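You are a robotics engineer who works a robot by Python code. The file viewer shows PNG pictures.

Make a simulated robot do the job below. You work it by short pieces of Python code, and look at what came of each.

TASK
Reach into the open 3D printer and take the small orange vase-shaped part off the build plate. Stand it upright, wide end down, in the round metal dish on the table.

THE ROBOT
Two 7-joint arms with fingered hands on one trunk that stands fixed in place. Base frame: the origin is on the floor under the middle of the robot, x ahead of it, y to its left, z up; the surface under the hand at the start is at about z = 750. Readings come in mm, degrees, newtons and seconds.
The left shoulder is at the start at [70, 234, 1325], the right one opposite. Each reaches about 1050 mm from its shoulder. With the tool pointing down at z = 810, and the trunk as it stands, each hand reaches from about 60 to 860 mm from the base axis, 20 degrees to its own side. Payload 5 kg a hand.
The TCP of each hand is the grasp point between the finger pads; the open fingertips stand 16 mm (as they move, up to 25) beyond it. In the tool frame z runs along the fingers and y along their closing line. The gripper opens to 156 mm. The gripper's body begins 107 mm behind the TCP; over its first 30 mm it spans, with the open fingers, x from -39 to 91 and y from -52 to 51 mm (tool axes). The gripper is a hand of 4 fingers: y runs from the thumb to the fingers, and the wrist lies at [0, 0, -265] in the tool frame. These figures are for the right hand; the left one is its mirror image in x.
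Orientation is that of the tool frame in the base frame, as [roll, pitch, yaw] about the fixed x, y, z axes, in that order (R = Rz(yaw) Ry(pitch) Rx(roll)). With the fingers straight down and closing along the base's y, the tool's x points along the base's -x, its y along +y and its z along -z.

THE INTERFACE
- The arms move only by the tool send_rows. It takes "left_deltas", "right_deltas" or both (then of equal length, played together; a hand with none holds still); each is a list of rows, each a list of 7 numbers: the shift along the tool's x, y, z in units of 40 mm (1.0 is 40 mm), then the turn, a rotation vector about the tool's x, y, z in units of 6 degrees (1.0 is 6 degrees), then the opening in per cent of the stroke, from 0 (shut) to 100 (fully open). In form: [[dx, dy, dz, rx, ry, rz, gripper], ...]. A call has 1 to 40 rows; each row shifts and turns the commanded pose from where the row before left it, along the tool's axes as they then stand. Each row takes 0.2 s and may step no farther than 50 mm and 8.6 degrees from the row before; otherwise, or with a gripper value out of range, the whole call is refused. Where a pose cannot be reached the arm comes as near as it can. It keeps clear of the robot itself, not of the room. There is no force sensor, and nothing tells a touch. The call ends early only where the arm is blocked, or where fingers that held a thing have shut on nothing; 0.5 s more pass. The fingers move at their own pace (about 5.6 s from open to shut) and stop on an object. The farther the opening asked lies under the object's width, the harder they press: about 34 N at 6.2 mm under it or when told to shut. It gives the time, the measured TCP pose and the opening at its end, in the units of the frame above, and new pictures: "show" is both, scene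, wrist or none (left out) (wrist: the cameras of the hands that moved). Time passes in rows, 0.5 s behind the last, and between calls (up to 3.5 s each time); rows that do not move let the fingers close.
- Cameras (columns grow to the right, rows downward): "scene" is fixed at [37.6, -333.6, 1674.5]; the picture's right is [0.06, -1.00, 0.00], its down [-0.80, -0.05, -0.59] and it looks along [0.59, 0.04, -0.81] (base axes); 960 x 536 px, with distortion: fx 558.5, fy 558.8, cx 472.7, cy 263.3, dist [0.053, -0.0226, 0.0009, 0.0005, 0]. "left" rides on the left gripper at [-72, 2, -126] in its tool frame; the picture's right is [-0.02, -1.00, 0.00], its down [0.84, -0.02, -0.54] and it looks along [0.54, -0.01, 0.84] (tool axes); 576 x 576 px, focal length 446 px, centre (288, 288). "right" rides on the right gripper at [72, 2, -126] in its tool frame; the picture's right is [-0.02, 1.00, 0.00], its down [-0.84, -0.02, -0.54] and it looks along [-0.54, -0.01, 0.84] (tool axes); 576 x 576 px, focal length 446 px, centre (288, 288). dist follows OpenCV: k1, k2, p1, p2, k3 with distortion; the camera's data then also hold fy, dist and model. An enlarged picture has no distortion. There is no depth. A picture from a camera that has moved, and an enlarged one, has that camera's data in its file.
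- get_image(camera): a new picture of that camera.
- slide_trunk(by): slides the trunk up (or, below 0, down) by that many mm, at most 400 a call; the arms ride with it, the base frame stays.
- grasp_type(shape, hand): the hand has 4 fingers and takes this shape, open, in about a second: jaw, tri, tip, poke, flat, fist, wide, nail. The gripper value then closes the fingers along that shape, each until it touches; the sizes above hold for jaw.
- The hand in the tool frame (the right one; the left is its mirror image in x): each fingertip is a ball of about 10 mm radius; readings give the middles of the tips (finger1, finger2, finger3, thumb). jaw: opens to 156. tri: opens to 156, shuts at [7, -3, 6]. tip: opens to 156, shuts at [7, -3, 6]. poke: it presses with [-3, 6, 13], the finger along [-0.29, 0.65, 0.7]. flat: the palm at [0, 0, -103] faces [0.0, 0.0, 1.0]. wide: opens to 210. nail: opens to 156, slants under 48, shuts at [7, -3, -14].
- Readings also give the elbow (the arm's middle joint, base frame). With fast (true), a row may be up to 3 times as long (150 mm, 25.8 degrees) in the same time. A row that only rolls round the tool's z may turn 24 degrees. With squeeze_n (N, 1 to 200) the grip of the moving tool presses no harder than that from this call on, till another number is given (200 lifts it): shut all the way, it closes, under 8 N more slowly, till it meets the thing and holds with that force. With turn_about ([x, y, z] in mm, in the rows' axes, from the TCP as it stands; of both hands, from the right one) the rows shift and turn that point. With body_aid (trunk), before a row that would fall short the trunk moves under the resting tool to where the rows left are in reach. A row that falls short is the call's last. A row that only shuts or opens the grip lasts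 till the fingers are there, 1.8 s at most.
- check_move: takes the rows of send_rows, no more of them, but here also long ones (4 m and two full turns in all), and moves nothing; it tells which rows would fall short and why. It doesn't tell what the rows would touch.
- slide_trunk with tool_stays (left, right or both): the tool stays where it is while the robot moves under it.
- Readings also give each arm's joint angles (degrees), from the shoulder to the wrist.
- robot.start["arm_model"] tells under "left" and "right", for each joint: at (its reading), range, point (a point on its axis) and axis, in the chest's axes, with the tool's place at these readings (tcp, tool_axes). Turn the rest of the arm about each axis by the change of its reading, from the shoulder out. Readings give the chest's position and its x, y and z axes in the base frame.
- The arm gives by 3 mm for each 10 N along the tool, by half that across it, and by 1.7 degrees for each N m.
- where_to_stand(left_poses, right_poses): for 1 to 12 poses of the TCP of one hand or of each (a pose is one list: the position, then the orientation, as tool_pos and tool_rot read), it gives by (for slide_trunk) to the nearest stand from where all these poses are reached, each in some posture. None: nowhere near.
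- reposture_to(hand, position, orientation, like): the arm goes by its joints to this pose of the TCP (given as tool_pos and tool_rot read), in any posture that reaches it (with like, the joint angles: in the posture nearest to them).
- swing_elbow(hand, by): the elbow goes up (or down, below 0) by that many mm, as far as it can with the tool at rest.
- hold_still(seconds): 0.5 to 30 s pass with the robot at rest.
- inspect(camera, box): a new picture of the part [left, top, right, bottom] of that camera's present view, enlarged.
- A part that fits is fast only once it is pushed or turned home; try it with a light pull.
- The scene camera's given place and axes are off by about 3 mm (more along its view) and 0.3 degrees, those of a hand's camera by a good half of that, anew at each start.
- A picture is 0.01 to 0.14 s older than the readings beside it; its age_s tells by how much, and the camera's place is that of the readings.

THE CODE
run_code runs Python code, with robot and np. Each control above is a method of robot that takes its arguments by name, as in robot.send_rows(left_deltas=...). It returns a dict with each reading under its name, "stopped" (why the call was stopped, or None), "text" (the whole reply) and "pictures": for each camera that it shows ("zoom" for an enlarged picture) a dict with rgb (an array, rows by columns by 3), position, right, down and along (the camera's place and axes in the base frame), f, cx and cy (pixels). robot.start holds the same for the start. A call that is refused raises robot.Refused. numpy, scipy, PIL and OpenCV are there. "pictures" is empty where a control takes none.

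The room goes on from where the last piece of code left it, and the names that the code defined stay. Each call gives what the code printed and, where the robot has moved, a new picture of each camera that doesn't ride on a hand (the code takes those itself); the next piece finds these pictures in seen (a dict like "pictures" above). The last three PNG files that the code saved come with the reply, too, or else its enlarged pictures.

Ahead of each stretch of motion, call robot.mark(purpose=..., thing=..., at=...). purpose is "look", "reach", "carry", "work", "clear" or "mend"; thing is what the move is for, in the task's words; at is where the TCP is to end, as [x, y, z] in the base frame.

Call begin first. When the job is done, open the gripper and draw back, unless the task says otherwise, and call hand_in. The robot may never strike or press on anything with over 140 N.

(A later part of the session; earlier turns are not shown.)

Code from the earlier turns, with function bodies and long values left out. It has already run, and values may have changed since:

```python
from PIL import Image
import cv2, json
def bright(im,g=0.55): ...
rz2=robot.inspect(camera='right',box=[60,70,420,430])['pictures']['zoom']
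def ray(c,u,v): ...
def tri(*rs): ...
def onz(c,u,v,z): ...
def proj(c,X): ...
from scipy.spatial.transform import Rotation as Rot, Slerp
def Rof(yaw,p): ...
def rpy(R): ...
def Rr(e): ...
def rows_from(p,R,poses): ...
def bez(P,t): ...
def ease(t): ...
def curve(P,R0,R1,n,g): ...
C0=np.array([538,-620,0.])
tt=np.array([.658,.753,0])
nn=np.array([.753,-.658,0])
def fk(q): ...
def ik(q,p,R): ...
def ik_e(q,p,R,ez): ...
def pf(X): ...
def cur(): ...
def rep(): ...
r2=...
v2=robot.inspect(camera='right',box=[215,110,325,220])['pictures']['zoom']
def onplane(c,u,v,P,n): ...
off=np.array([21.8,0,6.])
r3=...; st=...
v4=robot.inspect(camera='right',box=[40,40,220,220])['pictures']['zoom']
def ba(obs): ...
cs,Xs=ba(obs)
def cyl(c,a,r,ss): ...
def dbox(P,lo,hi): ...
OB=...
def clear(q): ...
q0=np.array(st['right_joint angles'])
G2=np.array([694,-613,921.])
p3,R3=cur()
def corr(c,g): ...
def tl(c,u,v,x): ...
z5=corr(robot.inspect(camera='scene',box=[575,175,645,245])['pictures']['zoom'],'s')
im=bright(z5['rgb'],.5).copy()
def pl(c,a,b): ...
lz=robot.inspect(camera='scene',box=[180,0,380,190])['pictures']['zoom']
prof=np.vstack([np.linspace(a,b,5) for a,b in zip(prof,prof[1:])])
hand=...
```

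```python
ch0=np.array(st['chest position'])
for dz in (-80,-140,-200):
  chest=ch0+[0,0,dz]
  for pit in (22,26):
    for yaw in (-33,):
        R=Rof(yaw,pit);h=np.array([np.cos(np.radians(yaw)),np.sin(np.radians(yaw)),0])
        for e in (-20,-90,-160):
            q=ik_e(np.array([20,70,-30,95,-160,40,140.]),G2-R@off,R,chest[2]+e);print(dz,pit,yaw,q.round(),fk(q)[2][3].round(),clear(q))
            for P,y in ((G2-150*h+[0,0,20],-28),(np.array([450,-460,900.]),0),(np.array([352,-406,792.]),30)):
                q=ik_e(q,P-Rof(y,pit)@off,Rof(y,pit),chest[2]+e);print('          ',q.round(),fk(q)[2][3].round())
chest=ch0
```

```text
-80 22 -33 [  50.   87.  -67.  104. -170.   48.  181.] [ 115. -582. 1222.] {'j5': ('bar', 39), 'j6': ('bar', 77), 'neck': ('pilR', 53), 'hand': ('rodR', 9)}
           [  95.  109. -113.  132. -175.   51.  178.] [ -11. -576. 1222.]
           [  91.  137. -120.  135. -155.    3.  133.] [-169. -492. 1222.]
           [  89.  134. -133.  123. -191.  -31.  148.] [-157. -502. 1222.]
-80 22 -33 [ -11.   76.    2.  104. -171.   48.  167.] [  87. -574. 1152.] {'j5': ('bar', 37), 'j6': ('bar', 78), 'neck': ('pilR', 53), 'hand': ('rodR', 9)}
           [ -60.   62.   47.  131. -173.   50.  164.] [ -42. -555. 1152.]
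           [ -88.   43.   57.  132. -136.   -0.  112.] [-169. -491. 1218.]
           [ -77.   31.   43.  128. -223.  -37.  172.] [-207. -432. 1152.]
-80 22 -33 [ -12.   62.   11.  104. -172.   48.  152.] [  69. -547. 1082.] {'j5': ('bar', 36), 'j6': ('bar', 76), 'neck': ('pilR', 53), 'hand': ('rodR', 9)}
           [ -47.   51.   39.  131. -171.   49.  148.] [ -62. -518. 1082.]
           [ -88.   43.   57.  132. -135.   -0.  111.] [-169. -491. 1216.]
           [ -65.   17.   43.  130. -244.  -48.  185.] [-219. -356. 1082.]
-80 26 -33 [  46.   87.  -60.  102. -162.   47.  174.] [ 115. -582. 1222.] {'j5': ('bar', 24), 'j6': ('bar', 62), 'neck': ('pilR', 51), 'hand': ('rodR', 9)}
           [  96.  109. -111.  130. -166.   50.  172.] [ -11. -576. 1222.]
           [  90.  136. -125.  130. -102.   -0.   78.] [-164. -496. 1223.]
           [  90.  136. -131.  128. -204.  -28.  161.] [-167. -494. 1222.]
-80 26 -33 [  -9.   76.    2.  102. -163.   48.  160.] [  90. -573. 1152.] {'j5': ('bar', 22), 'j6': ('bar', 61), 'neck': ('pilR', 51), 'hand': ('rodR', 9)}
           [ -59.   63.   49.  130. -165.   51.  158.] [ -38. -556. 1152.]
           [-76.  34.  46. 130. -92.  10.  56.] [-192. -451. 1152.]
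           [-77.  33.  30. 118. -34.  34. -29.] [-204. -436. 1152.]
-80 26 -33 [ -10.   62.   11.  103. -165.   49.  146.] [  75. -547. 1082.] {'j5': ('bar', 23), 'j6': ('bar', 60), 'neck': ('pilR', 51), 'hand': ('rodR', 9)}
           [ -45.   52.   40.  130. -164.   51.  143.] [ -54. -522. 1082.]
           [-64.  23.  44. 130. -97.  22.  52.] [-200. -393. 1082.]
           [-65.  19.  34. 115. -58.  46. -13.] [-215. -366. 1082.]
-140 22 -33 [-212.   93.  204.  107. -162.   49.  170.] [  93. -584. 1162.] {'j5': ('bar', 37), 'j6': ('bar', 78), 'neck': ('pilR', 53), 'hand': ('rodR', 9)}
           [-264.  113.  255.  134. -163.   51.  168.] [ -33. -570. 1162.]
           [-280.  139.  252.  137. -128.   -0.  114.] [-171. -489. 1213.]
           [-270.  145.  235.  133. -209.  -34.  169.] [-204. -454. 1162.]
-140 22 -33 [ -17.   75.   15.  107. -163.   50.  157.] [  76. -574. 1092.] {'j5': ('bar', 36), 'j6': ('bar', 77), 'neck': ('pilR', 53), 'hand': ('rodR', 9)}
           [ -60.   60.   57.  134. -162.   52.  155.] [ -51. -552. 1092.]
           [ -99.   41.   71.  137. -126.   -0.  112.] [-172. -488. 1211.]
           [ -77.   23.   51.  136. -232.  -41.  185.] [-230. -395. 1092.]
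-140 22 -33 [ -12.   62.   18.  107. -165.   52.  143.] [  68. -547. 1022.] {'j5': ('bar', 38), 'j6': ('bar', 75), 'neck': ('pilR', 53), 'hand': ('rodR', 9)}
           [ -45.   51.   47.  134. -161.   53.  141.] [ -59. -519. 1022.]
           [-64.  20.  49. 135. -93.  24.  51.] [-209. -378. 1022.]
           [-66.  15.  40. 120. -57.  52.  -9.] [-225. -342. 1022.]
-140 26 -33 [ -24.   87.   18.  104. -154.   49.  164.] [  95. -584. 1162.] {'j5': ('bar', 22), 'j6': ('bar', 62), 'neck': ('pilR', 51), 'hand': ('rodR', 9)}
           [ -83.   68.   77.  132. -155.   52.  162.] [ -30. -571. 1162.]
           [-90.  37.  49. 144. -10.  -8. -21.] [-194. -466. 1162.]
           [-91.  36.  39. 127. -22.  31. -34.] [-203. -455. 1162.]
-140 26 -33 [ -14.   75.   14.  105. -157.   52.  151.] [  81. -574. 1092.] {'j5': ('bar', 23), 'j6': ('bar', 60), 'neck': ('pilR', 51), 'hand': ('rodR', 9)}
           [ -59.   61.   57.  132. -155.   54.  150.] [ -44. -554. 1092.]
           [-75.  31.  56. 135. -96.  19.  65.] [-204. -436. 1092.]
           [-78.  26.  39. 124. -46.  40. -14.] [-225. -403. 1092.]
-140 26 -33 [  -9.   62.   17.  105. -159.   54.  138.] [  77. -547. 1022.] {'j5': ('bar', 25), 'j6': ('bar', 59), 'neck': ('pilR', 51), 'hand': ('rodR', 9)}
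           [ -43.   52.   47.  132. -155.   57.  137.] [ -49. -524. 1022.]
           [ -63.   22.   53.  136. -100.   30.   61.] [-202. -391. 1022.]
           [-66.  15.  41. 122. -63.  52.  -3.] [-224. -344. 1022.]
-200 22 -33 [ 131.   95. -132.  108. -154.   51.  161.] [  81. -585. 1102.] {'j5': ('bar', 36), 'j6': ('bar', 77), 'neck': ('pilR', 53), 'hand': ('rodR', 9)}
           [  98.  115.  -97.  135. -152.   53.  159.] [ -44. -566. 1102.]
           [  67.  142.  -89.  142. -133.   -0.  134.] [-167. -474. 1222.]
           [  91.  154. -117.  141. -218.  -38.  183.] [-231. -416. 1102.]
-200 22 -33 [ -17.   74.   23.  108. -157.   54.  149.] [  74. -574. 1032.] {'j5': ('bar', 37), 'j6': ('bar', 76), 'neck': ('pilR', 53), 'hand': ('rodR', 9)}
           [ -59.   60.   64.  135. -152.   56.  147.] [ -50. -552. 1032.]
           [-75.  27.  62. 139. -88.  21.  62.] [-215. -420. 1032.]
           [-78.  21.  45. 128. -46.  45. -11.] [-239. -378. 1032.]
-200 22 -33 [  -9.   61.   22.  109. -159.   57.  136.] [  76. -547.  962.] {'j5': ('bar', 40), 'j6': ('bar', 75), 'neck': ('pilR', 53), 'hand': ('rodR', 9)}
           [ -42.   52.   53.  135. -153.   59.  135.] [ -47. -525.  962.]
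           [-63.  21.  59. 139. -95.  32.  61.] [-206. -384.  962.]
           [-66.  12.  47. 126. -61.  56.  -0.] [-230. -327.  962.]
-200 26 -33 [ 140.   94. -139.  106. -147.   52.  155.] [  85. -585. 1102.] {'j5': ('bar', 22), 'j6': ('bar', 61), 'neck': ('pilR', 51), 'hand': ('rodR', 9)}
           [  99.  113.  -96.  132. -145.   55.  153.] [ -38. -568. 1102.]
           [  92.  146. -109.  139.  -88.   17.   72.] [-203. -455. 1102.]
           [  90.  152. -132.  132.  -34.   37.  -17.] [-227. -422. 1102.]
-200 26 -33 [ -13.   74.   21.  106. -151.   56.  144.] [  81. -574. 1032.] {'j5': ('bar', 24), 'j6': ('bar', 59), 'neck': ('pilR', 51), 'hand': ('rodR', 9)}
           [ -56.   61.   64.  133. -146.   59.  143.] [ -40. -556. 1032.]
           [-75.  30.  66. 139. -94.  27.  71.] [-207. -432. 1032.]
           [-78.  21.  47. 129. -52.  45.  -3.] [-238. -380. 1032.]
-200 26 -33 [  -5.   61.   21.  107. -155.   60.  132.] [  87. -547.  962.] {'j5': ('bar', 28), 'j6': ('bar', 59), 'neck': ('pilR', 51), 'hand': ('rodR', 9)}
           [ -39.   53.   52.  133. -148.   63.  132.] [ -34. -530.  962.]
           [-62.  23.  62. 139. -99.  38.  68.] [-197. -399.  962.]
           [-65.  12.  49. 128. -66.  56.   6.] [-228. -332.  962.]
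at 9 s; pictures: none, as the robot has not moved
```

```python
def hv(y): return np.array([np.cos(np.radians(y)),np.sin(np.radians(y)),0])
def sim(path,G=None,step=2):
    global chest
    chest=np.array(st['chest position']);q=np.array(st['right_joint angles'])
    for i,(p,R,g) in enumerate(path):
        q=ik(q,p,R)
        if i%step==0 or i==len(path)-1:
            s=''
            if G is not None: s=R.T@(G-p)
            print(p,q.round(),clear(q),s)
    return q
p0,R0=cur()
Rm=Rof(-23,32);mid=G2-70*hv(-33)-Rm@off+[0,0,3]
path=curve([p0,p0-50*hv(-22),mid-20*hv(-33)+10*tt,mid],R0,Rm,10,20)
q=sim(path,G2,1)
print(robot.check_move(right_deltas=rows_from(p0,R0,path))['text'])
for dz in range(-25,-176,-25):
    chest=ch0+[0,0,dz];q=ik(q,mid,Rm);print(dz,q.round(),fk(q)[2][3],clear(q))
R2=Rof(-33,25)
for p,R,g in curve([mid,G2-R2@off],Rm,R2,5,20):
    q=ik(q,p,R);print(q.round(),clear(q))
chest=ch0
```

```text
[ 700.7 -557.8  946.2] [  54.   86.  -75.   97. -152.   27.  160.] {'j5': ('bar', 19), 'j6': ('bar', 50), 'neck': ('bar', 43), 'hand': ('plate', 20)} [ 16.6 -55.   20.5]
[ 690.7 -554.6  946.2] [  54.   87.  -75.  100. -155.   28.  163.] {'j5': ('bar', 30), 'j6': ('bar', 60), 'neck': ('bar', 50), 'hand': ('plate', 20)} [ 10.6 -55.3  29.7]
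[ 677.3 -552.   946.1] [  53.   89.  -76.  103. -157.   30.  166.] {'j5': ('bar', 43), 'j6': ('bar', 73), 'neck': ('bar', 58), 'hand': ('plate', 20)} [  2.9 -53.7  41.8]
[ 663.5 -551.7  946. ] [  53.   90.  -76.  105. -160.   32.  170.] {'j5': ('bar', 56), 'j6': ('bar', 85), 'neck': ('bar', 66), 'hand': ('plate', 20)} [ -4.8 -49.   53.7]
[ 651.7 -554.4  945.9] [  54.   92.  -78.  107. -162.   33.  172.] {'j5': ('bar', 66), 'j6': ('bar', 94), 'neck': ('bar', 72), 'hand': ('plate', 20)} [-10.8 -41.6  63.2]
[ 643.6 -559.6  945.8] [  59.   92.  -84.  108. -163.   34.  172.] {'j5': ('bar', 71), 'j6': ('bar', 99), 'neck': ('bar', 76), 'hand': ('pilR', 20)} [-14.3 -32.7  68.8]
[ 639.7 -565.8  945.7] [  65.   93.  -90.  109. -164.   35.  172.] {'j5': ('bar', 72), 'j6': ('bar', 100), 'neck': ('pilR', 75), 'hand': ('pilR', 13)} [-15.2 -24.2  70.5]
[ 639.3 -571.7  945.7] [  72.   93.  -96.  108. -164.   35.  172.] {'j5': ('bar', 70), 'j6': ('bar', 98), 'neck': ('pilR', 71), 'hand': ('pilR', 9)} [-14.3 -17.6  69.3]
[ 640.5 -575.9  945.7] [  78.   93. -102.  108. -164.   36.  172.] {'j5': ('bar', 67), 'j6': ('bar', 95), 'neck': ('pilR', 68), 'hand': ('pilR', 7)} [-12.9 -13.5  67.1]
[ 641.2 -577.4  945.7] [  84.   93. -108.  107. -164.   36.  172.] {'j5': ('bar', 66), 'j6': ('bar', 94), 'neck': ('pilR', 67), 'hand': ('pilR', 6)} [-12.2 -12.2  66.1]
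every row is in reach
right fingertips at the last pose, as now bent (base frame): [[646.0, -547.0, 924.0], [667.0, -556.0, 961.0], [644.0, -612.0, 961.0], [622.0, -602.0, 924.0]]
-25 [  86.   95. -106.  109. -159.   36.  169.] [  70.4 -585.6 1288. ] {'j5': ('bar', 63), 'j6': ('bar', 94), 'neck': ('pilR', 67), 'hand': ('pilR', 7)}
-50 [  87.   97. -104.  110. -154.   37.  164.] [  58.9 -585.4 1264.9] {'j5': ('bar', 61), 'j6': ('bar', 95), 'neck': ('pilR', 67), 'hand': ('pilR', 7)}
-75 [  88.   99. -102.  111. -149.   38.  159.] [  48.9 -585.  1241.4] {'j5': ('bar', 59), 'j6': ('bar', 94), 'neck': ('pilR', 67), 'hand': ('pilR', 7)}
-100 [  88.  100. -100.  112. -145.   39.  154.] [  40.4 -584.4 1217.5] {'j5': ('bar', 58), 'j6': ('bar', 94), 'neck': ('pilR', 67), 'hand': ('pilR', 7)}
-125 [  89.  101.  -98.  113. -141.   40.  150.] [  33.3 -583.7 1193.4] {'j5': ('bar', 57), 'j6': ('bar', 95), 'neck': ('pilR', 67), 'hand': ('pilR', 7)}
-150 [  90.  102.  -95.  113. -137.   42.  146.] [  27.7 -583.1 1169.1] {'j5': ('bar', 57), 'j6': ('bar', 94), 'neck': ('pilR', 67), 'hand': ('pilR', 7)}
-175 [  91.  103.  -93.  113. -134.   44.  143.] [  23.5 -582.6 1144.5] {'j5': ('bar', 57), 'j6': ('bar', 94), 'neck': ('pilR', 67), 'hand': ('pilR', 7)}
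[  91.  102.  -93.  113. -136.   44.  145.] {'j5': ('bar', 54), 'j6': ('bar', 91), 'neck': ('pilR', 64), 'hand': ('rodR', 6)}
[  92.   99.  -94.  111. -140.   46.  150.] {'j5': ('bar', 47), 'j6': ('bar', 83), 'neck': ('pilR', 58), 'hand': ('rodR', 5)}
[  92.   96.  -95.  109. -146.   47.  156.] {'j5': ('bar', 38), 'j6': ('bar', 74), 'neck': ('pilR', 53), 'hand': ('rodR', 5)}
[  92.   93.  -95.  107. -150.   49.  161.] {'j5': ('bar', 29), 'j6': ('bar', 68), 'neck': ('pilR', 51), 'hand': ('rodR', 7)}
[  91.   92.  -96.  106. -151.   50.  163.] {'j5': ('bar', 26), 'j6': ('bar', 65), 'neck': ('pilR', 52), 'hand': ('rodR', 9)}
at 9 s; pictures: scene
```

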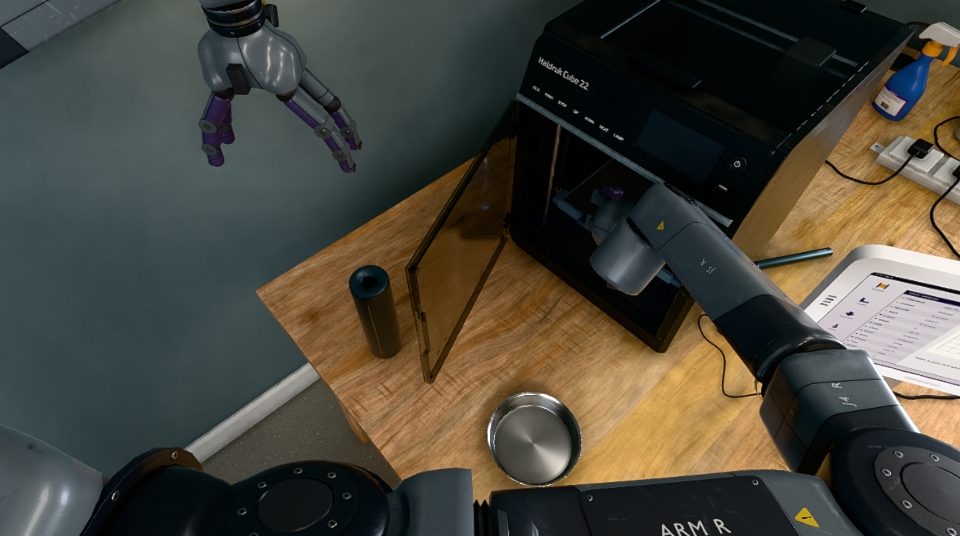

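```python
p0,R0=cur()
Rm=Rof(-19,33);mid=p0-45*hv(-15)+np.array([-3,-12,0])
path=curve([p0,p0-35*hv(-15),mid],R0,Rm,6,22)
q=sim(path,G2,1)
rows=rows_from(p0,R0,path)
c=robot.check_move(right_deltas=rows)['text'];print(c)
if c.startswith('every row'):
    robot.mark(purpose='mend',thing='small orange vase-shaped part',at=mid.tolist())
    st=robot.send_rows(right_deltas=rows,show='none');rep()
    if st['stopped'] is None:
        st=robot.slide_trunk(by=-180,tool_stays='both');print(st['text'])
    r5=robot.get_image(camera='right')['pictures']['right'];Image.fromarray(bright(r5['rgb'],.7)).save('r5.png')
    u,v=proj(r5,[694,-613,908])[0]
    v5=robot.inspect(camera='right',box=[int(u-90),int(max(0,v-90)),int(u-90)+180,int(max(0,v-90))+180])['pictures']['zoom'];Image.fromarray(bright(v5['rgb'],.7)).save('v5.png')
```

```text
[ 699.6 -558.1  946.2] [  54.   86.  -75.   97. -152.   27.  160.] {'j5': ('bar', 19), 'j6': ('bar', 51), 'neck': ('bar', 44), 'hand': ('plate', 20)} [ 16.1 -54.5  21.3]
[ 688.4 -555.8  946.2] [  54.   87.  -75.  100. -155.   29.  163.] {'j5': ('bar', 31), 'j6': ('bar', 61), 'neck': ('bar', 50), 'hand': ('plate', 20)} [  9.5 -53.4  31.5]
[ 676.  -554.9  946.2] [  53.   89.  -76.  102. -157.   30.  166.] {'j5': ('bar', 42), 'j6': ('bar', 72), 'neck': ('bar', 57), 'hand': ('plate', 20)} [  2.4 -50.3  42.4]
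[ 666.  -556.   946.2] [  53.   90.  -76.  104. -159.   31.  169.] {'j5': ('bar', 50), 'j6': ('bar', 80), 'neck': ('bar', 62), 'hand': ('plate', 20)} [ -3.  -45.6  50.8]
[ 660.  -558.4  946.2] [  53.   91.  -76.  105. -159.   32.  170.] {'j5': ('bar', 55), 'j6': ('bar', 84), 'neck': ('bar', 64), 'hand': ('plate', 20)} [ -5.9 -40.9  55.4]
[ 658.  -559.7  946.2] [  53.   91.  -76.  105. -160.   32.  170.] {'j5': ('bar', 56), 'j6': ('bar', 85), 'neck': ('bar', 65), 'hand': ('plate', 20)} [ -6.8 -38.7  56.8]
every row is in reach
right fingertips at the last pose, as now bent (base frame): [[660.0, -529.0, 924.0], [683.0, -537.0, 961.0], [663.0, -594.0, 961.0], [640.0, -586.0, 924.0]]
time: 10.4
right_tool_pos: [657.5, -559.9, 945.1]
right_tool_rot: [179.5, 57.0, 160.4]
right_opening: 33.4
right_shape: tip
right_fingertips: [[22.0, 26.7, 6.1], [-22.1, 25.3, 6.5], [-21.9, -25.8, 5.8], [21.7, -26.5, 6.0]]
right_joint angles: [51.9, 91.0, -75.4, 105.7, -159.9, 32.4, 170.9]
right_elbow: [95.2, -584.9, 1312.5]
right joints allow a turn about the tool's z of: [0.0, -340.0]
trunk travel left (down, up): [-711.0, 229.0]
chest position: [0.5, 0.4, 1322.1] 
stopped None
time: 13.6
left_tool_pos: [593.7, -39.1, 1158.8]
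left_tool_rot: [-180.0, 0.0, 180.0]
left_opening: 155.8
left_shape: jaw
left_fingertips: [[-21.7, 87.9, 6.8], [22.2, 87.7, 6.4], [22.2, -88.3, 5.5], [-22.0, -88.9, 5.8]]
left_joint angles: [104.1, 14.9, -71.7, 66.8, -85.3, 115.3, -34.8]
left_elbow: [403.6, 294.3, 1243.1]
right_tool_pos: [657.8, -560.0, 946.7]
right_tool_rot: [179.5, 57.0, 160.4]
right_opening: 33.4
right_shape: tip
right_fingertips: [[22.0, 26.7, 6.1], [-22.1, 25.3, 6.5], [-21.9, -25.8, 5.8], [21.7, -26.5, 6.0]]
right_joint angles: [62.6, 101.1, -67.1, 111.2, -128.4, 39.0, 142.3]
right_elbow: [41.9, -584.3, 1173.2]
trunk travel left (down, up): [-531.0, 409.0]
chest position: [-0.1, 0.4, 1146.8]
chest axes: [[1.0, 0.0, -0.0001], [0.0, 1.0, 0.0001], [0.0001, -0.0001, 1.0]]
at 14 s; pictures: scene, r5.png, v5.png
```

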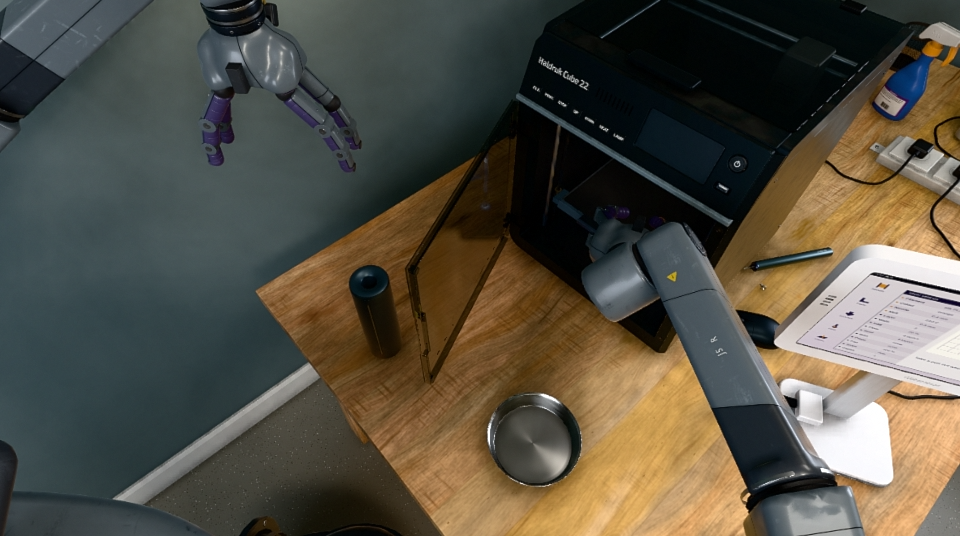

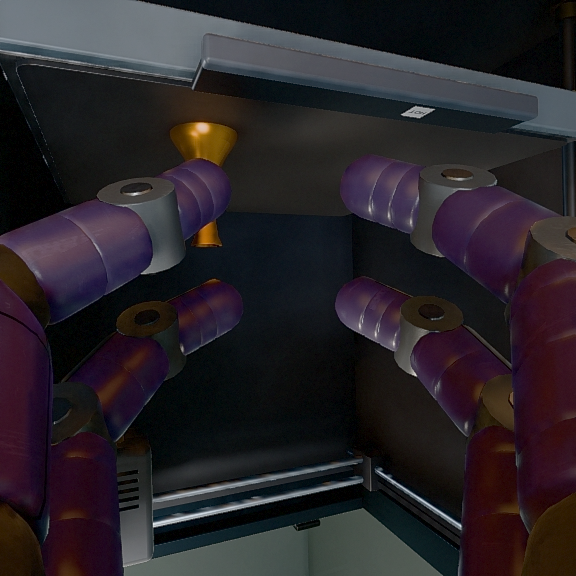

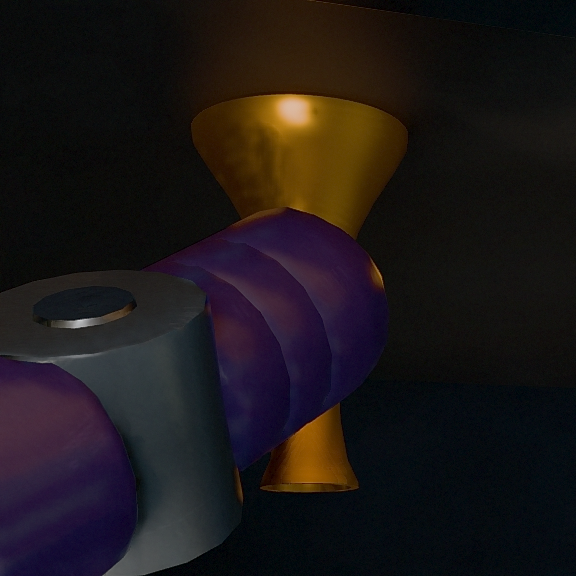

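```python
def bywidth(c,a,b,r):
    A,B=ray(c,*a),ray(c,*b);d=A[1]+B[1];d/=np.linalg.norm(d)
    return A[0]+d*r/np.sin(np.arccos(A[1]@B[1])/2)
print('ref',bywidth(v2,(119,172),(329,172),14.7))
print('width',bywidth(v5,(191,128),(408,140),14.7),bywidth(v4,(132,140),(430,178),14.7))
print('mouth',bywidth(v5,(260,487),(359,487),6.75))
print('plane',onz(v5,299.5,134,886),'tri',tri(ray(v5,300,134),ray(v4,286,160)),'hot',onz(r5,418,112,886.9))
p0,R0=cur()
R2=Rof(-37,25);h2=hv(-37)
near=G2-28*h2-R2@off
path=curve([p0,p0+[-6,-10,0],near-14*h2,near],R0,R2,10,22)
T2=G2-R2@off
q=sim(path+[(T2,R2,22)],G2,1)
RD=Rof(20,25);TD=np.array([352,-406,790.])-RD@off
out=T2-150*hv(-44)+[0,0,20]
print(robot.check_move(right_deltas=rows_from(p0,R0,path+[(T2,R2,22),(T2+[0,0,10],R2,5),(out,R2,5)]+curve([out,out-80*h2,TD+[0,0,130],TD],R2,RD,24,5)))['text'])
```

```text
ref [ 725.5 -564.7  884.5]
width [ 695.5 -611.4  886.4] [ 694.  -612.2  886.5]
mouth [ 696.1 -611.6  935.1]
plane [ 696.4 -612.1  886. ] tri (array([ 686.8, -606.8,  890.1]), [0.5, 0.5]) hot [ 705.2 -520.9  886.9]
[ 657.3 -560.9  946.7] [  63.  101.  -67.  111. -129.   39.  143.] {'j5': ('bar', 47), 'j6': ('bar', 86), 'neck': ('bar', 65), 'hand': ('plate', 21)} [ -6.7 -36.8  57.6]
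[ 656.5 -563.4  946.6] [  63.  101.  -67.  112. -132.   41.  146.] {'j5': ('bar', 51), 'j6': ('bar', 89), 'neck': ('bar', 67), 'hand': ('plate', 21)} [ -6.5 -32.9  58.3]
[ 656.2 -567.7  946.3] [  63.  100.  -68.  112. -135.   42.  150.] {'j5': ('bar', 55), 'j6': ('bar', 92), 'neck': ('bar', 69), 'hand': ('plate', 20)} [ -5.7 -26.9  58. ]
[ 657.2 -573.3  945.7] [  63.  100.  -68.  113. -139.   45.  154.] {'j5': ('bar', 58), 'j6': ('bar', 94), 'neck': ('bar', 71), 'hand': ('rodR', 18)} [ -3.9 -20.   55.9]
[ 659.8 -579.8  945. ] [  63.   98.  -68.  113. -143.   47.  158.] {'j5': ('bar', 59), 'j6': ('bar', 94), 'neck': ('bar', 72), 'hand': ('rodR', 15)} [ -1.2 -13.1  51.7]
[ 663.5 -586.2  944.3] [  64.   97.  -68.  113. -147.   50.  162.] {'j5': ('bar', 59), 'j6': ('bar', 93), 'neck': ('bar', 73), 'hand': ('rodR', 12)} [ 1.9 -7.4 46.2]
[ 667.5 -591.6  943.7] [  64.   95.  -68.  112. -150.   53.  165.] {'j5': ('bar', 58), 'j6': ('bar', 92), 'neck': ('bar', 73), 'hand': ('rodR', 11)} [ 5.  -3.4 40.5]
[ 671.2 -595.4  943.4] [  64.   94.  -68.  112. -152.   55.  167.] {'j5': ('bar', 58), 'j6': ('bar', 91), 'neck': ('bar', 74), 'hand': ('rodR', 11)} [ 7.6 -1.2 35.7]
[ 673.7 -597.7  943.3] [  64.   93.  -68.  111. -153.   56.  168.] {'j5': ('bar', 57), 'j6': ('bar', 91), 'neck': ('bar', 74), 'hand': ('rodR', 12)} [ 9.3 -0.2 32.5]
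[ 674.7 -598.4  943.3] [  64.   93.  -68.  111. -154.   57.  169.] {'j5': ('bar', 57), 'j6': ('bar', 91), 'neck': ('bar', 74), 'hand': ('rodR', 12)} [10.   0.  31.4]
[ 697.  -615.3  943.3] [  64.   90.  -68.  106. -153.   55.  166.] {'j5': ('bar', 29), 'j6': ('bar', 67), 'neck': ('pilR', 62), 'hand': ('rodR', 12)} [21.8  0.   6. ]
right hand would fall short: row 21, 22, 23, 24, 25, 26, 27, 28, 29, 30 (row 21: joint 4 at its end (1 is at the shoulder); short by 6.0 mm and 1.0 degrees; another posture of the arm reaches the last pose; with body_aid the robot looks for a place from which the rows are in reach)
right fingertips at the last pose, as now bent (base frame): [[342.0, -382.0, 789.0], [360.0, -375.0, 829.0], [378.0, -424.0, 829.0], [360.0, -431.0, 789.0]]
at 14 s; pictures: scene
```

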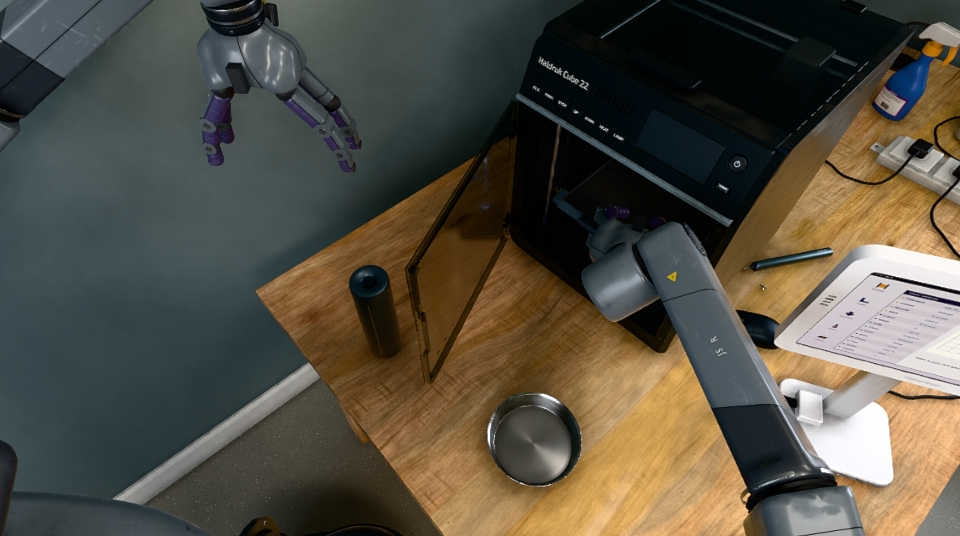

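```python
G2=np.array([695,-612,921.]);T2=G2-R2@off;near=T2-28*h2
path=curve([p0,p0+[-6,-10,0],near-14*h2,near],R0,R2,10,22)
rows=rows_from(p0,R0,path)
c=robot.check_move(right_deltas=rows)['text'];print(c)
def look(n,X,w=200):
    a=robot.get_image(camera='right')['pictures']['right'];Image.fromarray(bright(a['rgb'],.7)).save(f'r{n}.png')
    u,v=proj(a,X)[0];u=int(np.clip(u-w/2,0,576-w));v=int(np.clip(v-w/2,0,576-w))
    b=robot.inspect(camera='right',box=[u,v,u+w,v+w])['pictures']['zoom'];Image.fromarray(bright(b['rgb'],.7)).save(f'v{n}.png')
    return a,b
if c.startswith('every row'):
    robot.mark(purpose='reach',thing='small orange vase-shaped part',at=near.tolist())
    st=robot.send_rows(right_deltas=rows,show='none');rep();print(near,rpy(R2))
    r6,v6=look(6,G2-[0,0,12])
    print(proj(v6,[[695,-612,935],[695,-612,886.4]]))
```

```text
every row is in reach
right fingertips at the last pose, as now bent (base frame): [[688.0, -574.0, 921.0], [702.0, -585.0, 960.0], [671.0, -627.0, 961.0], [656.0, -616.0, 921.0]]
time: 15.9
right_tool_pos: [675.1, -597.1, 943.2]
right_tool_rot: [-179.7, 65.1, 143.3]
right_opening: 33.4
right_shape: tip
right_fingertips: [[22.0, 26.7, 6.1], [-22.1, 25.3, 6.5], [-21.9, -25.8, 5.8], [21.7, -26.5, 6.0]]
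right_joint angles: [63.1, 92.4, -67.9, 111.3, -153.9, 57.3, 169.0]
right_elbow: [87.8, -585.5, 1152.1]
right joints allow a turn about the tool's z of: [0.0, -340.0]
trunk travel left (down, up): [-531.0, 409.0]
chest position: [-0.2, 0.3, 1146.8] 
stopped None
[ 675.7 -597.4  943.3] [180.  65. 143.]
[[293.4 495.6]
 [286.  105.3]]
at 16 s; pictures: scene, r6.png, v6.png
```

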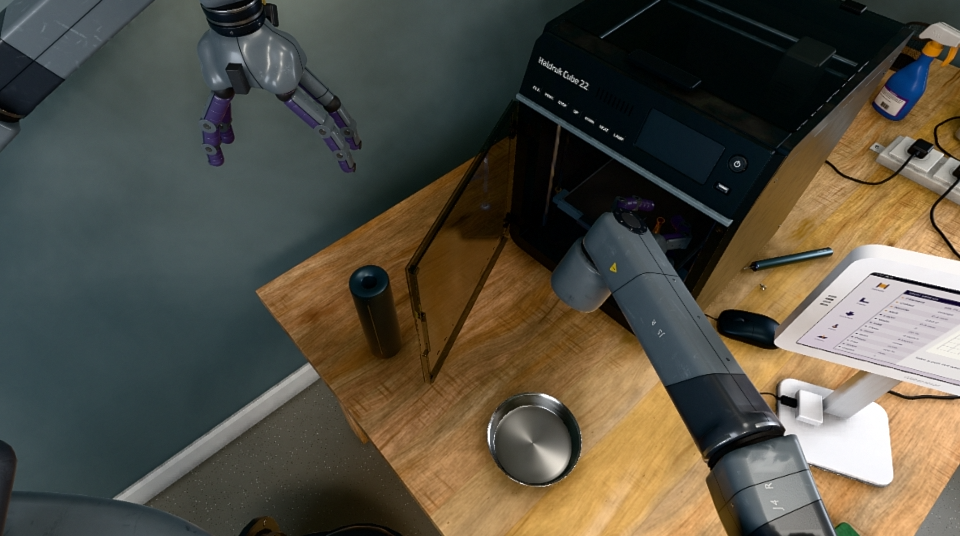

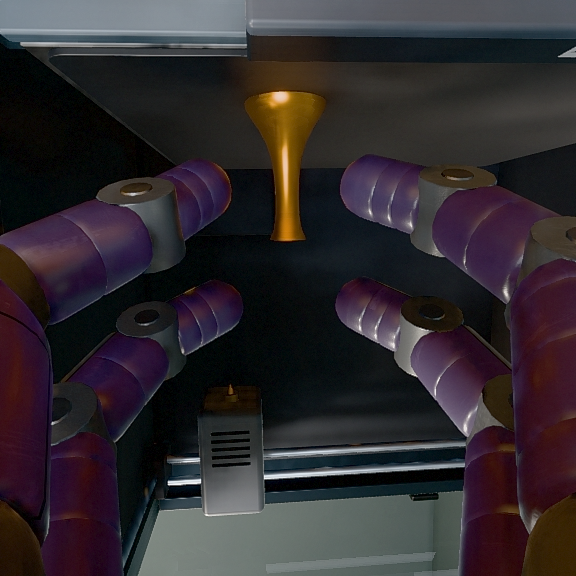

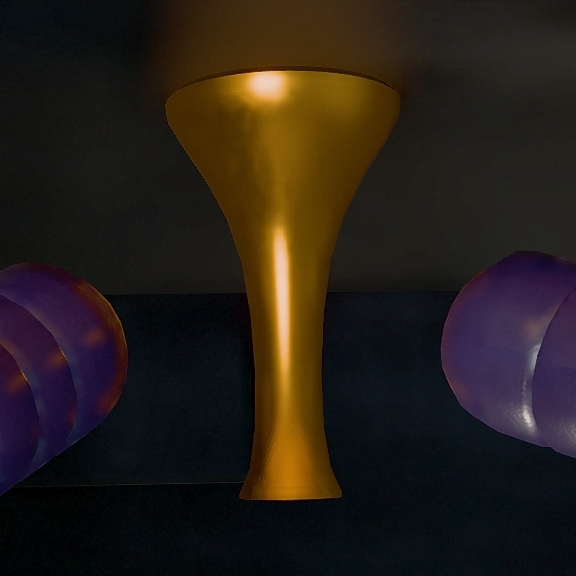

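```python
p0,R0=cur()
print('width',bywidth(v6,(166,107),(400,102),14.7),'mouth',bywidth(v6,(239,498),(342,497),6.75))
print('tri',tri(ray(v6,283,104),ray(v4,286,160),ray(v5,300,134)),tri(ray(v6,290.5,498),ray(v5,309.5,487)))
print('base',onplane(v6,283,67,G2-13.7*h2,h2),onplane(v6,283,72,G2-14.7*h2,h2))
tp=p0+R0@off
for uv in ((128,352),(441,345)): print('tip inner',R0.T@(onplane(v6,*uv,tp,h2)-p0))
for yd in (20,35,50):
    RD=Rof(yd,25);Dv=np.array([352,-406,790.])
    o=G2-130*hv(-44)+[0,0,18]
    n=24;P=[o,o-70*h2,Dv+[20,-30,120],Dv];car=[]
    for i in range(1,n+1):
        t=i/n;R=Rof(-37+(yd+37)*ease(min(1,t/.8))**.8,25);car.append((bez(P,t)-R@off,R,5))
    full=[(T2,R2,22),(T2+[0,0,10],R2,5),(o-R2@off,R2,5)]+car
    print(yd,robot.check_move(right_deltas=rows_from(p0,R0,full))['text'].split('\n')[0])
    if yd==35: sim(full)
```

```text
width [ 695.7 -613.   886. ] mouth [ 695.5 -612.9  935.3]
tri (array([ 692. , -610.1,  887.5]), [0.4, 0.6, 0.6]) (array([ 690.7, -608.9,  935.4]), [0.4, 0.4])
base [ 684.  -603.9  885.7] [ 683.2 -603.3  886.6]
tip inner [ 24. -17.   7.]
tip inner [24.  16.4  7. ]
20 every row is in reach
35 every row is in reach
[ 698.  -614.3  943.3] [  63.   90.  -67.  106. -153.   55.  166.] {'j5': ('bar', 29), 'j6': ('bar', 67), 'neck': ('bar', 62), 'hand': ('rodR', 13)} 
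[ 604.5 -524.   961.3] [  74.   99.  -77.  129. -154.   68.  172.] {'j5': ('bar', 160), 'j6': ('bar', 184), 'neck': ('bar', 144), 'hand': ('pilR', 50)} 
[ 588.4 -513.2  960.7] [  78.  104.  -82.  132. -154.   62.  171.] {'j5': ('bar', 176), 'j6': ('bar', 201), 'neck': ('bar', 161), 'hand': ('pilR', 54)} 
[ 568.4 -502.1  958.6] [  77.  112.  -82.  136. -152.   50.  166.] {'j5': ('bar', 188), 'j6': ('bar', 216), 'neck': ('bar', 178), 'hand': ('pilR', 60)} 
[ 545.4 -491.   954.9] [  74.  121.  -82.  137. -147.   34.  158.] {'j5': ('bar', 193), 'j6': ('bar', 226), 'neck': ('pilR', 191), 'hand': ('pilR', 68)} 
[ 520.2 -479.9  949.3] [  65.  128.  -78.  136. -140.   14.  149.] {'j5': ('bar', 195), 'j6': ('bar', 233), 'neck': ('pilR', 198), 'hand': ('pilR', 80)} 
[ 493.7 -468.9  941.7] [  50.  134.  -73.  134. -138.   -5.  147.] {'j5': ('bar', 199), 'j6': ('bar', 240), 'neck': ('pilR', 204), 'hand': ('pilR', 96)} 
[ 466.9 -458.3  931.8] [  43.  137.  -72.  132. -143.  -19.  148.] {'j5': ('bar', 204), 'j6': ('pilR', 244), 'neck': ('pilR', 211), 'hand': ('pilR', 114)} 
[ 440.8 -447.9  919.4] [  40.  137.  -74.  130. -149.  -30.  148.] {'j5': ('bar', 211), 'j6': ('pilR', 250), 'neck': ('pilR', 220), 'hand': ('pilR', 132)} 
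[ 416.4 -438.   904.3] [  39.  136.  -77.  129. -152.  -36.  146.] {'j5': ('pilR', 219), 'j6': ('pilR', 258), 'neck': ('pilR', 231), 'hand': ('pilR', 151)} 
[ 394.7 -428.7  886.2] [  39.  135.  -80.  128. -155.  -40.  143.] {'j5': ('pilR', 229), 'j6': ('pilR', 270), 'neck': ('pilR', 246), 'hand': ('pilR', 170)} 
[ 376.6 -419.9  865. ] [  40.  134.  -84.  128. -155.  -40.  139.] {'j5': ('pilR', 245), 'j6': ('pilR', 288), 'neck': ('pilR', 264), 'hand': ('pilR', 189)} 
[ 363.1 -411.6  840.4] [  42.  132.  -89.  128. -155.  -39.  134.] {'j5': ('pilR', 258), 'j6': ('pilR', 304), 'neck': ('pilR', 280), 'hand': ('pilR', 205)} 
[ 355.1 -403.8  812.3] [  44.  129.  -94.  127. -155.  -38.  130.] {'j5': ('pilR', 266), 'j6': ('pilR', 314), 'neck': ('pilR', 291), 'hand': ('pilR', 216)} 
50 every row is in reach
at 16 s; pictures: scene
```

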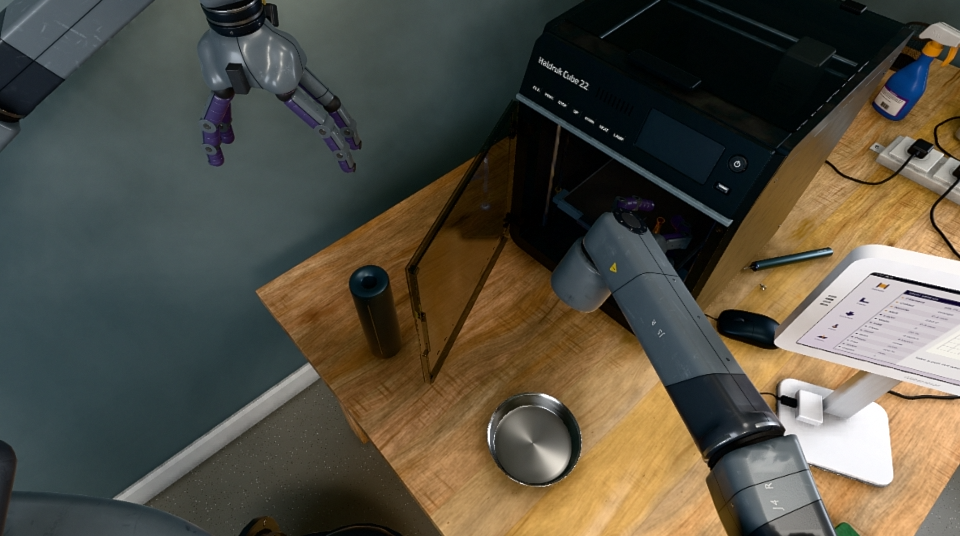

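```python
G2=np.array([695.1,-612.4,921.]);T2=G2-R2@off
path=curve([p0,T2],R0,R2,5,15)
robot.mark(purpose='reach',thing='small orange vase-shaped part',at=T2.tolist())
st=robot.send_rows(right_deltas=rows_from(p0,R0,path),show='none');rep();print(T2)
r7,v7=look(7,G2-[0,0,12],220)
def sil(c,X,rad):
    u,v=proj(c,X)[0];im=c['rgb'].astype(int);m=(im[...,0]>im[...,2]*2+8)&(im[...,0]>im[...,1]*1.25)
    best=None
    for vv in range(int(v-rad),int(v+rad)+1):
        k=np.nonzero(m[vv])[0]
        if len(k) and(best is None or k[-1]-k[0]>best[1]-best[0]):best=(k[0],k[-1]+1,vv)
    return best
print(proj(v7,[[695.1,-612.4,935],[695.1,-612.4,886.4]]))
```

```text
time: 17.2
right_tool_pos: [698.6, -614.6, 944.3]
right_tool_rot: [-179.7, 65.1, 143.3]
right_opening: 23.1
right_shape: tip
right_fingertips: [[21.3, 20.6, 6.2], [-22.2, 21.1, 6.1], [-21.9, -21.7, 5.7], [21.7, -20.6, 5.9]]
right_joint angles: [63.2, 89.5, -67.1, 105.7, -153.2, 55.3, 166.2]
right_elbow: [106.3, -586.0, 1145.5]
right joints allow a turn about the tool's z of: [0.0, -330.0]
trunk travel left (down, up): [-531.0, 409.0]
chest position: [-0.1, 0.4, 1146.8] 
stopped None
[ 698.1 -614.7  943.3]
[[295.1 514.5]
 [285.8  83.7]]
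at 17 s; pictures: scene, r7.png, v7.png
```

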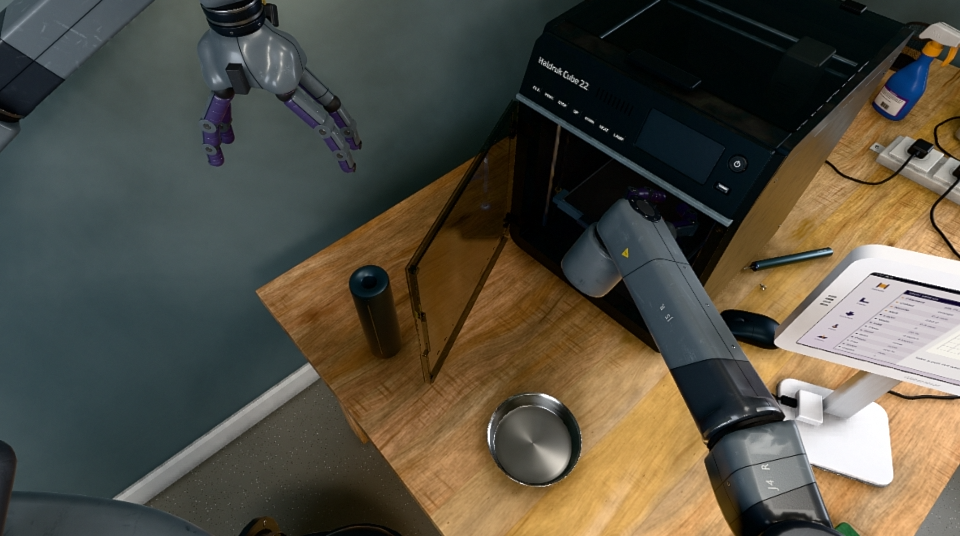

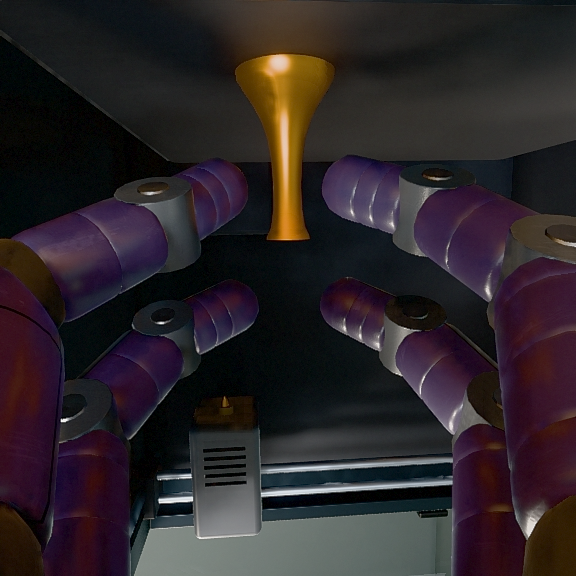

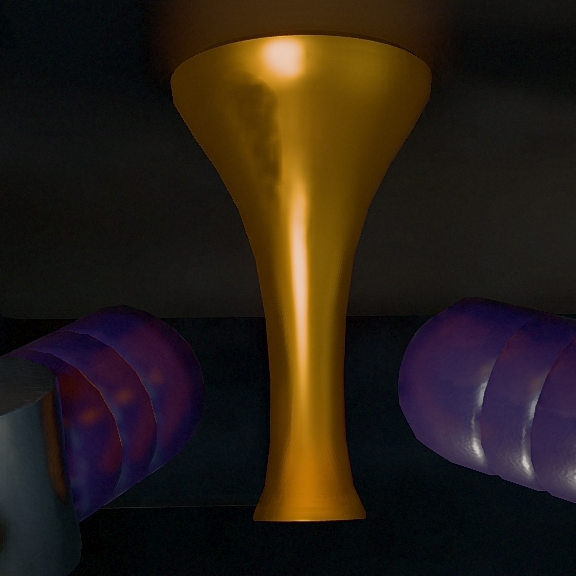

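```python
p0,R0=cur();tp=p0+R0@off
b=bywidth(v7,(171,86),(431,80),14.7);m=bywidth(v7,(253,519),(367,517),6.75)
print(b,m,'ahead',(b-tp)@h2,(m-tp)@h2,'side',(b-tp)@R0[:,1],(m-tp)@R0[:,1],'base',onplane(v7,300,32,b-13.7*h2,h2),tp)
if abs((b-tp)@h2)<2.5:
    robot.mark(purpose='reach',thing='small orange vase-shaped part',at=T2.tolist())
    st=robot.send_rows(right_deltas=[[0,.7/40,0,0,0,0,0]]+[[0,0,0,0,0,0,0]]*4,squeeze_n=6,show='none');rep()
    r8,v8=look(8,G2-[0,0,12],220)
```

```text
[ 696.3 -611.2  886.3] [ 695.5 -610.5  935.4] ahead -0.17534154705422103 -1.259212148631911 side 1.5012870549835238 1.44925561175567 base [ 685.5 -602.8  885.8] [ 695.6 -612.4  922. ]
time: 19.4
right_tool_pos: [698.3, -614.9, 943.8]
right_tool_rot: [-179.6, 65.0, 143.2]
right_opening: 0.8
right_shape: tip
right_fingertips: [[21.9, 12.4, 6.0], [-22.3, 7.9, 5.8], [-22.0, -8.2, 6.2], [22.1, -9.5, 6.6]]
right_joint angles: [63.2, 89.6, -67.1, 105.7, -153.2, 55.3, 166.2]
right_elbow: [106.1, -585.7, 1143.7]
right joints allow a turn about the tool's z of: [0.0, -330.0]
trunk travel left (down, up): [-531.0, 409.0]
chest position: [-0.1, 0.3, 1146.8] 
stopped None
at 19 s; pictures: scene, r8.png, v8.png
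```

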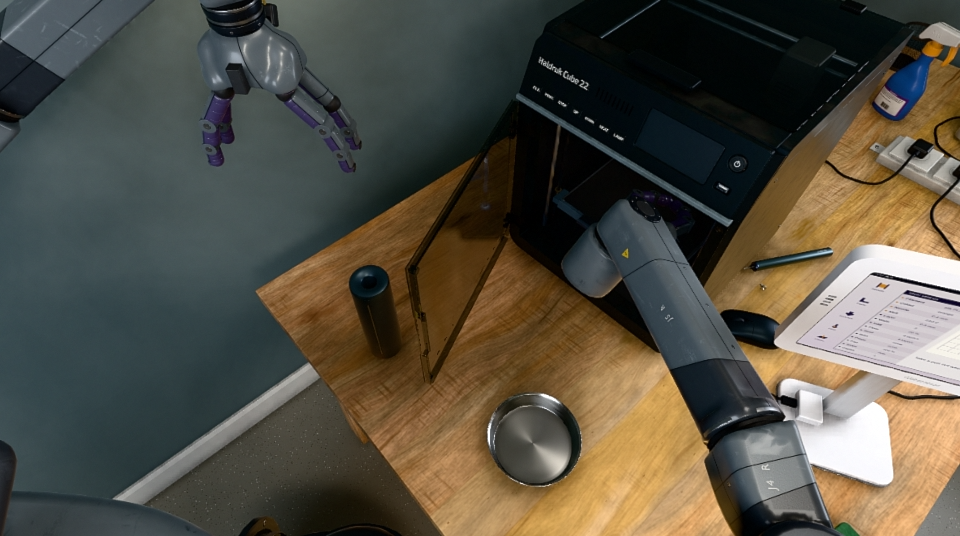

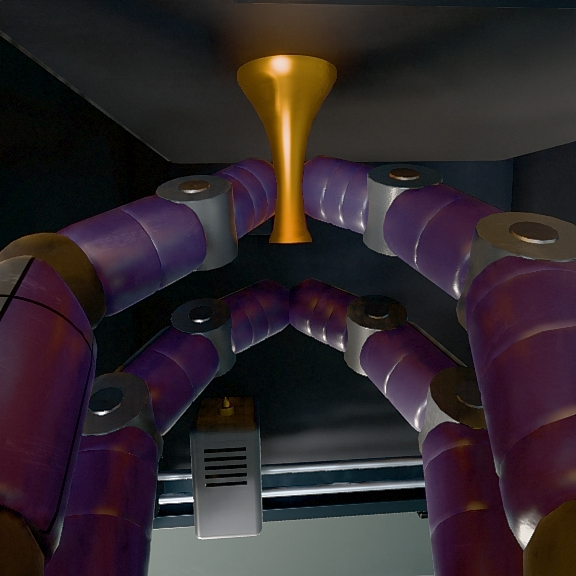

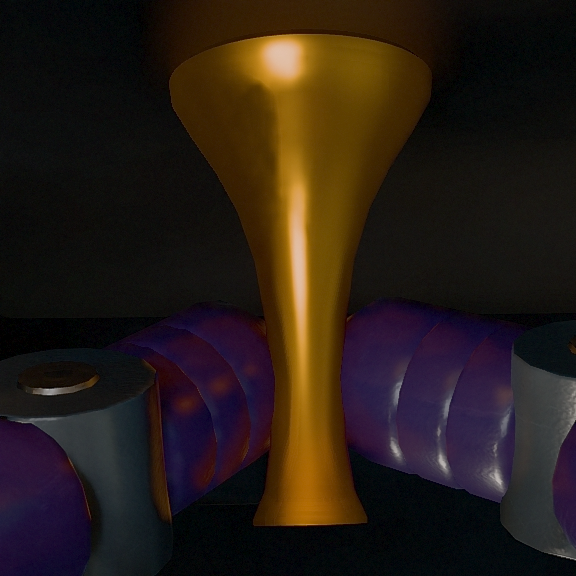

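```python
bx=[230,40,350,260]
a=robot.inspect(camera='right',box=bx)['pictures']['zoom']
st=robot.hold_still(seconds=1.5);rep()
b=robot.inspect(camera='right',box=bx)['pictures']['zoom']
Image.fromarray(np.hstack([bright(a['rgb'],.7),bright(b['rgb'],.7),(np.abs(a['rgb'].astype(int)-b['rgb'])*4).clip(0,255).astype(np.uint8)])).save('cmp.png')
c=robot.inspect(camera='right',box=[242,150,338,246])['pictures']['zoom'];Image.fromarray(bright(c['rgb'],.6)).save('c.png')
```

```text
time: 20.9
right_tool_pos: [698.3, -614.9, 943.8]
right_tool_rot: [-179.6, 65.0, 143.2]
right_opening: 0.8
right_shape: tip
right_fingertips: [[21.9, 12.4, 6.0], [-22.3, 7.9, 5.8], [-22.0, -8.2, 6.2], [22.1, -9.5, 6.6]]
right_joint angles: [63.2, 89.6, -67.1, 105.7, -153.2, 55.3, 166.2]
right_elbow: [106.1, -585.7, 1143.7]
trunk travel left (down, up): [-531.0, 409.0]
chest position: [-0.1, 0.3, 1146.8] 
stopped None
at 21 s; pictures: scene, cmp.png, c.png
```

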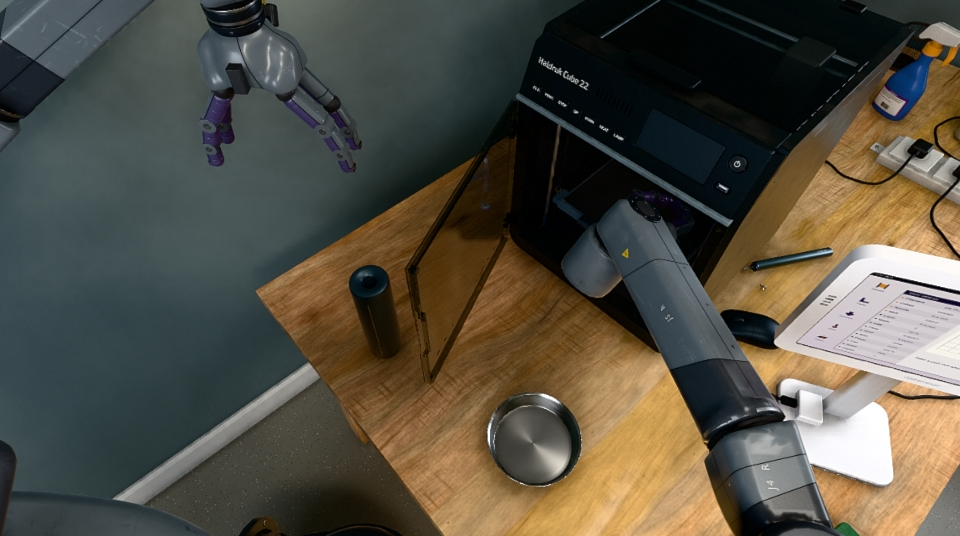

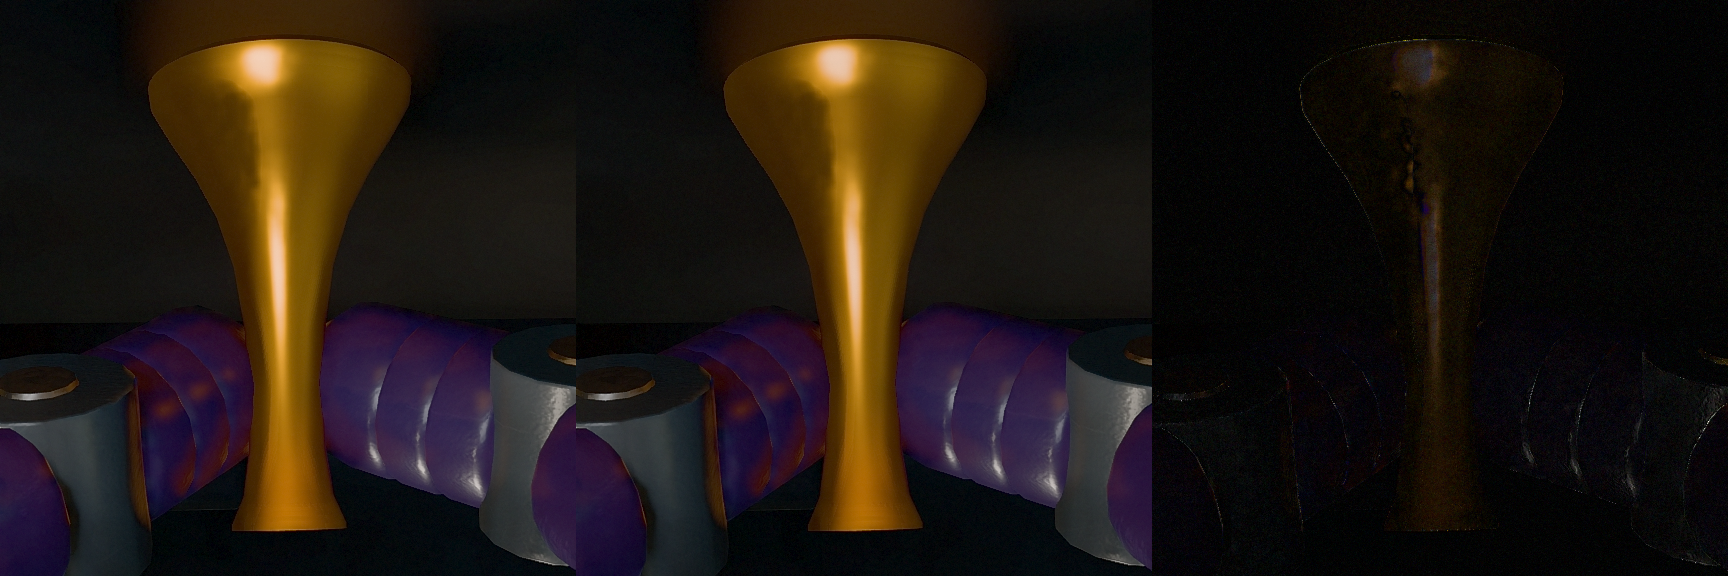

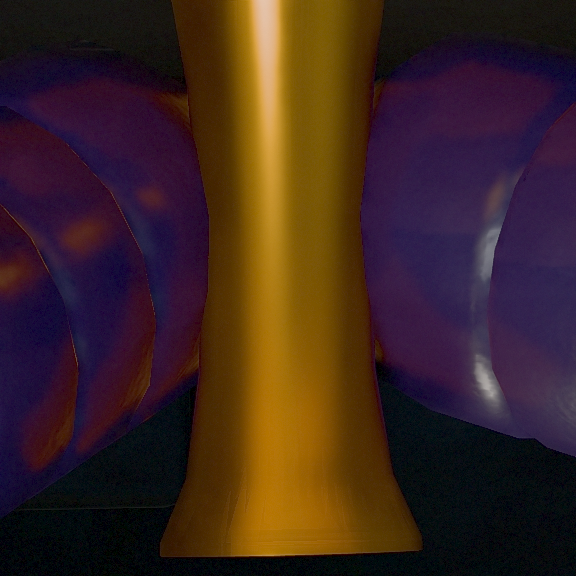

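```python
def area(c):
    im=cv2.GaussianBlur(c['rgb'].astype(np.float32),(0,0),1);d=im[...,0]-im[...,2];w=[]
    for v in range(80,300,2):
        row=d[v];k=np.nonzero(row>12)[0];i,j=k[0],k[-1]
        w.append(j+(row[j]-12)/(row[j]-row[j+1])-(i-(row[i]-12)/(row[i]-row[i-1])))
    return np.array(w)
wa,wb,w8=area(a),area(b),area(v8);print(wa.mean(),wb.mean(),np.median(wb/wa),wa[:8].mean(),wb[:8].mean(),w8[:8].mean(),area(v7)[:8].mean())
ld=robot.inspect(camera='left',box=[480,220,576,316])['pictures']['zoom'];Image.fromarray(bright(ld['rgb'],.8)).save('ld.png')
zd2=robot.inspect(camera='scene',box=[475,380,595,500])['pictures']['zoom'];Image.fromarray(zd2['rgb']).save('zd2.png')
```

```text
170.77777487149842 170.42716862436765 0.9977209281045574 263.20265198126435 262.87474287487566 262.0112435584888 260.5273361466825
at 21 s; pictures: ld.png, zd2.png
```

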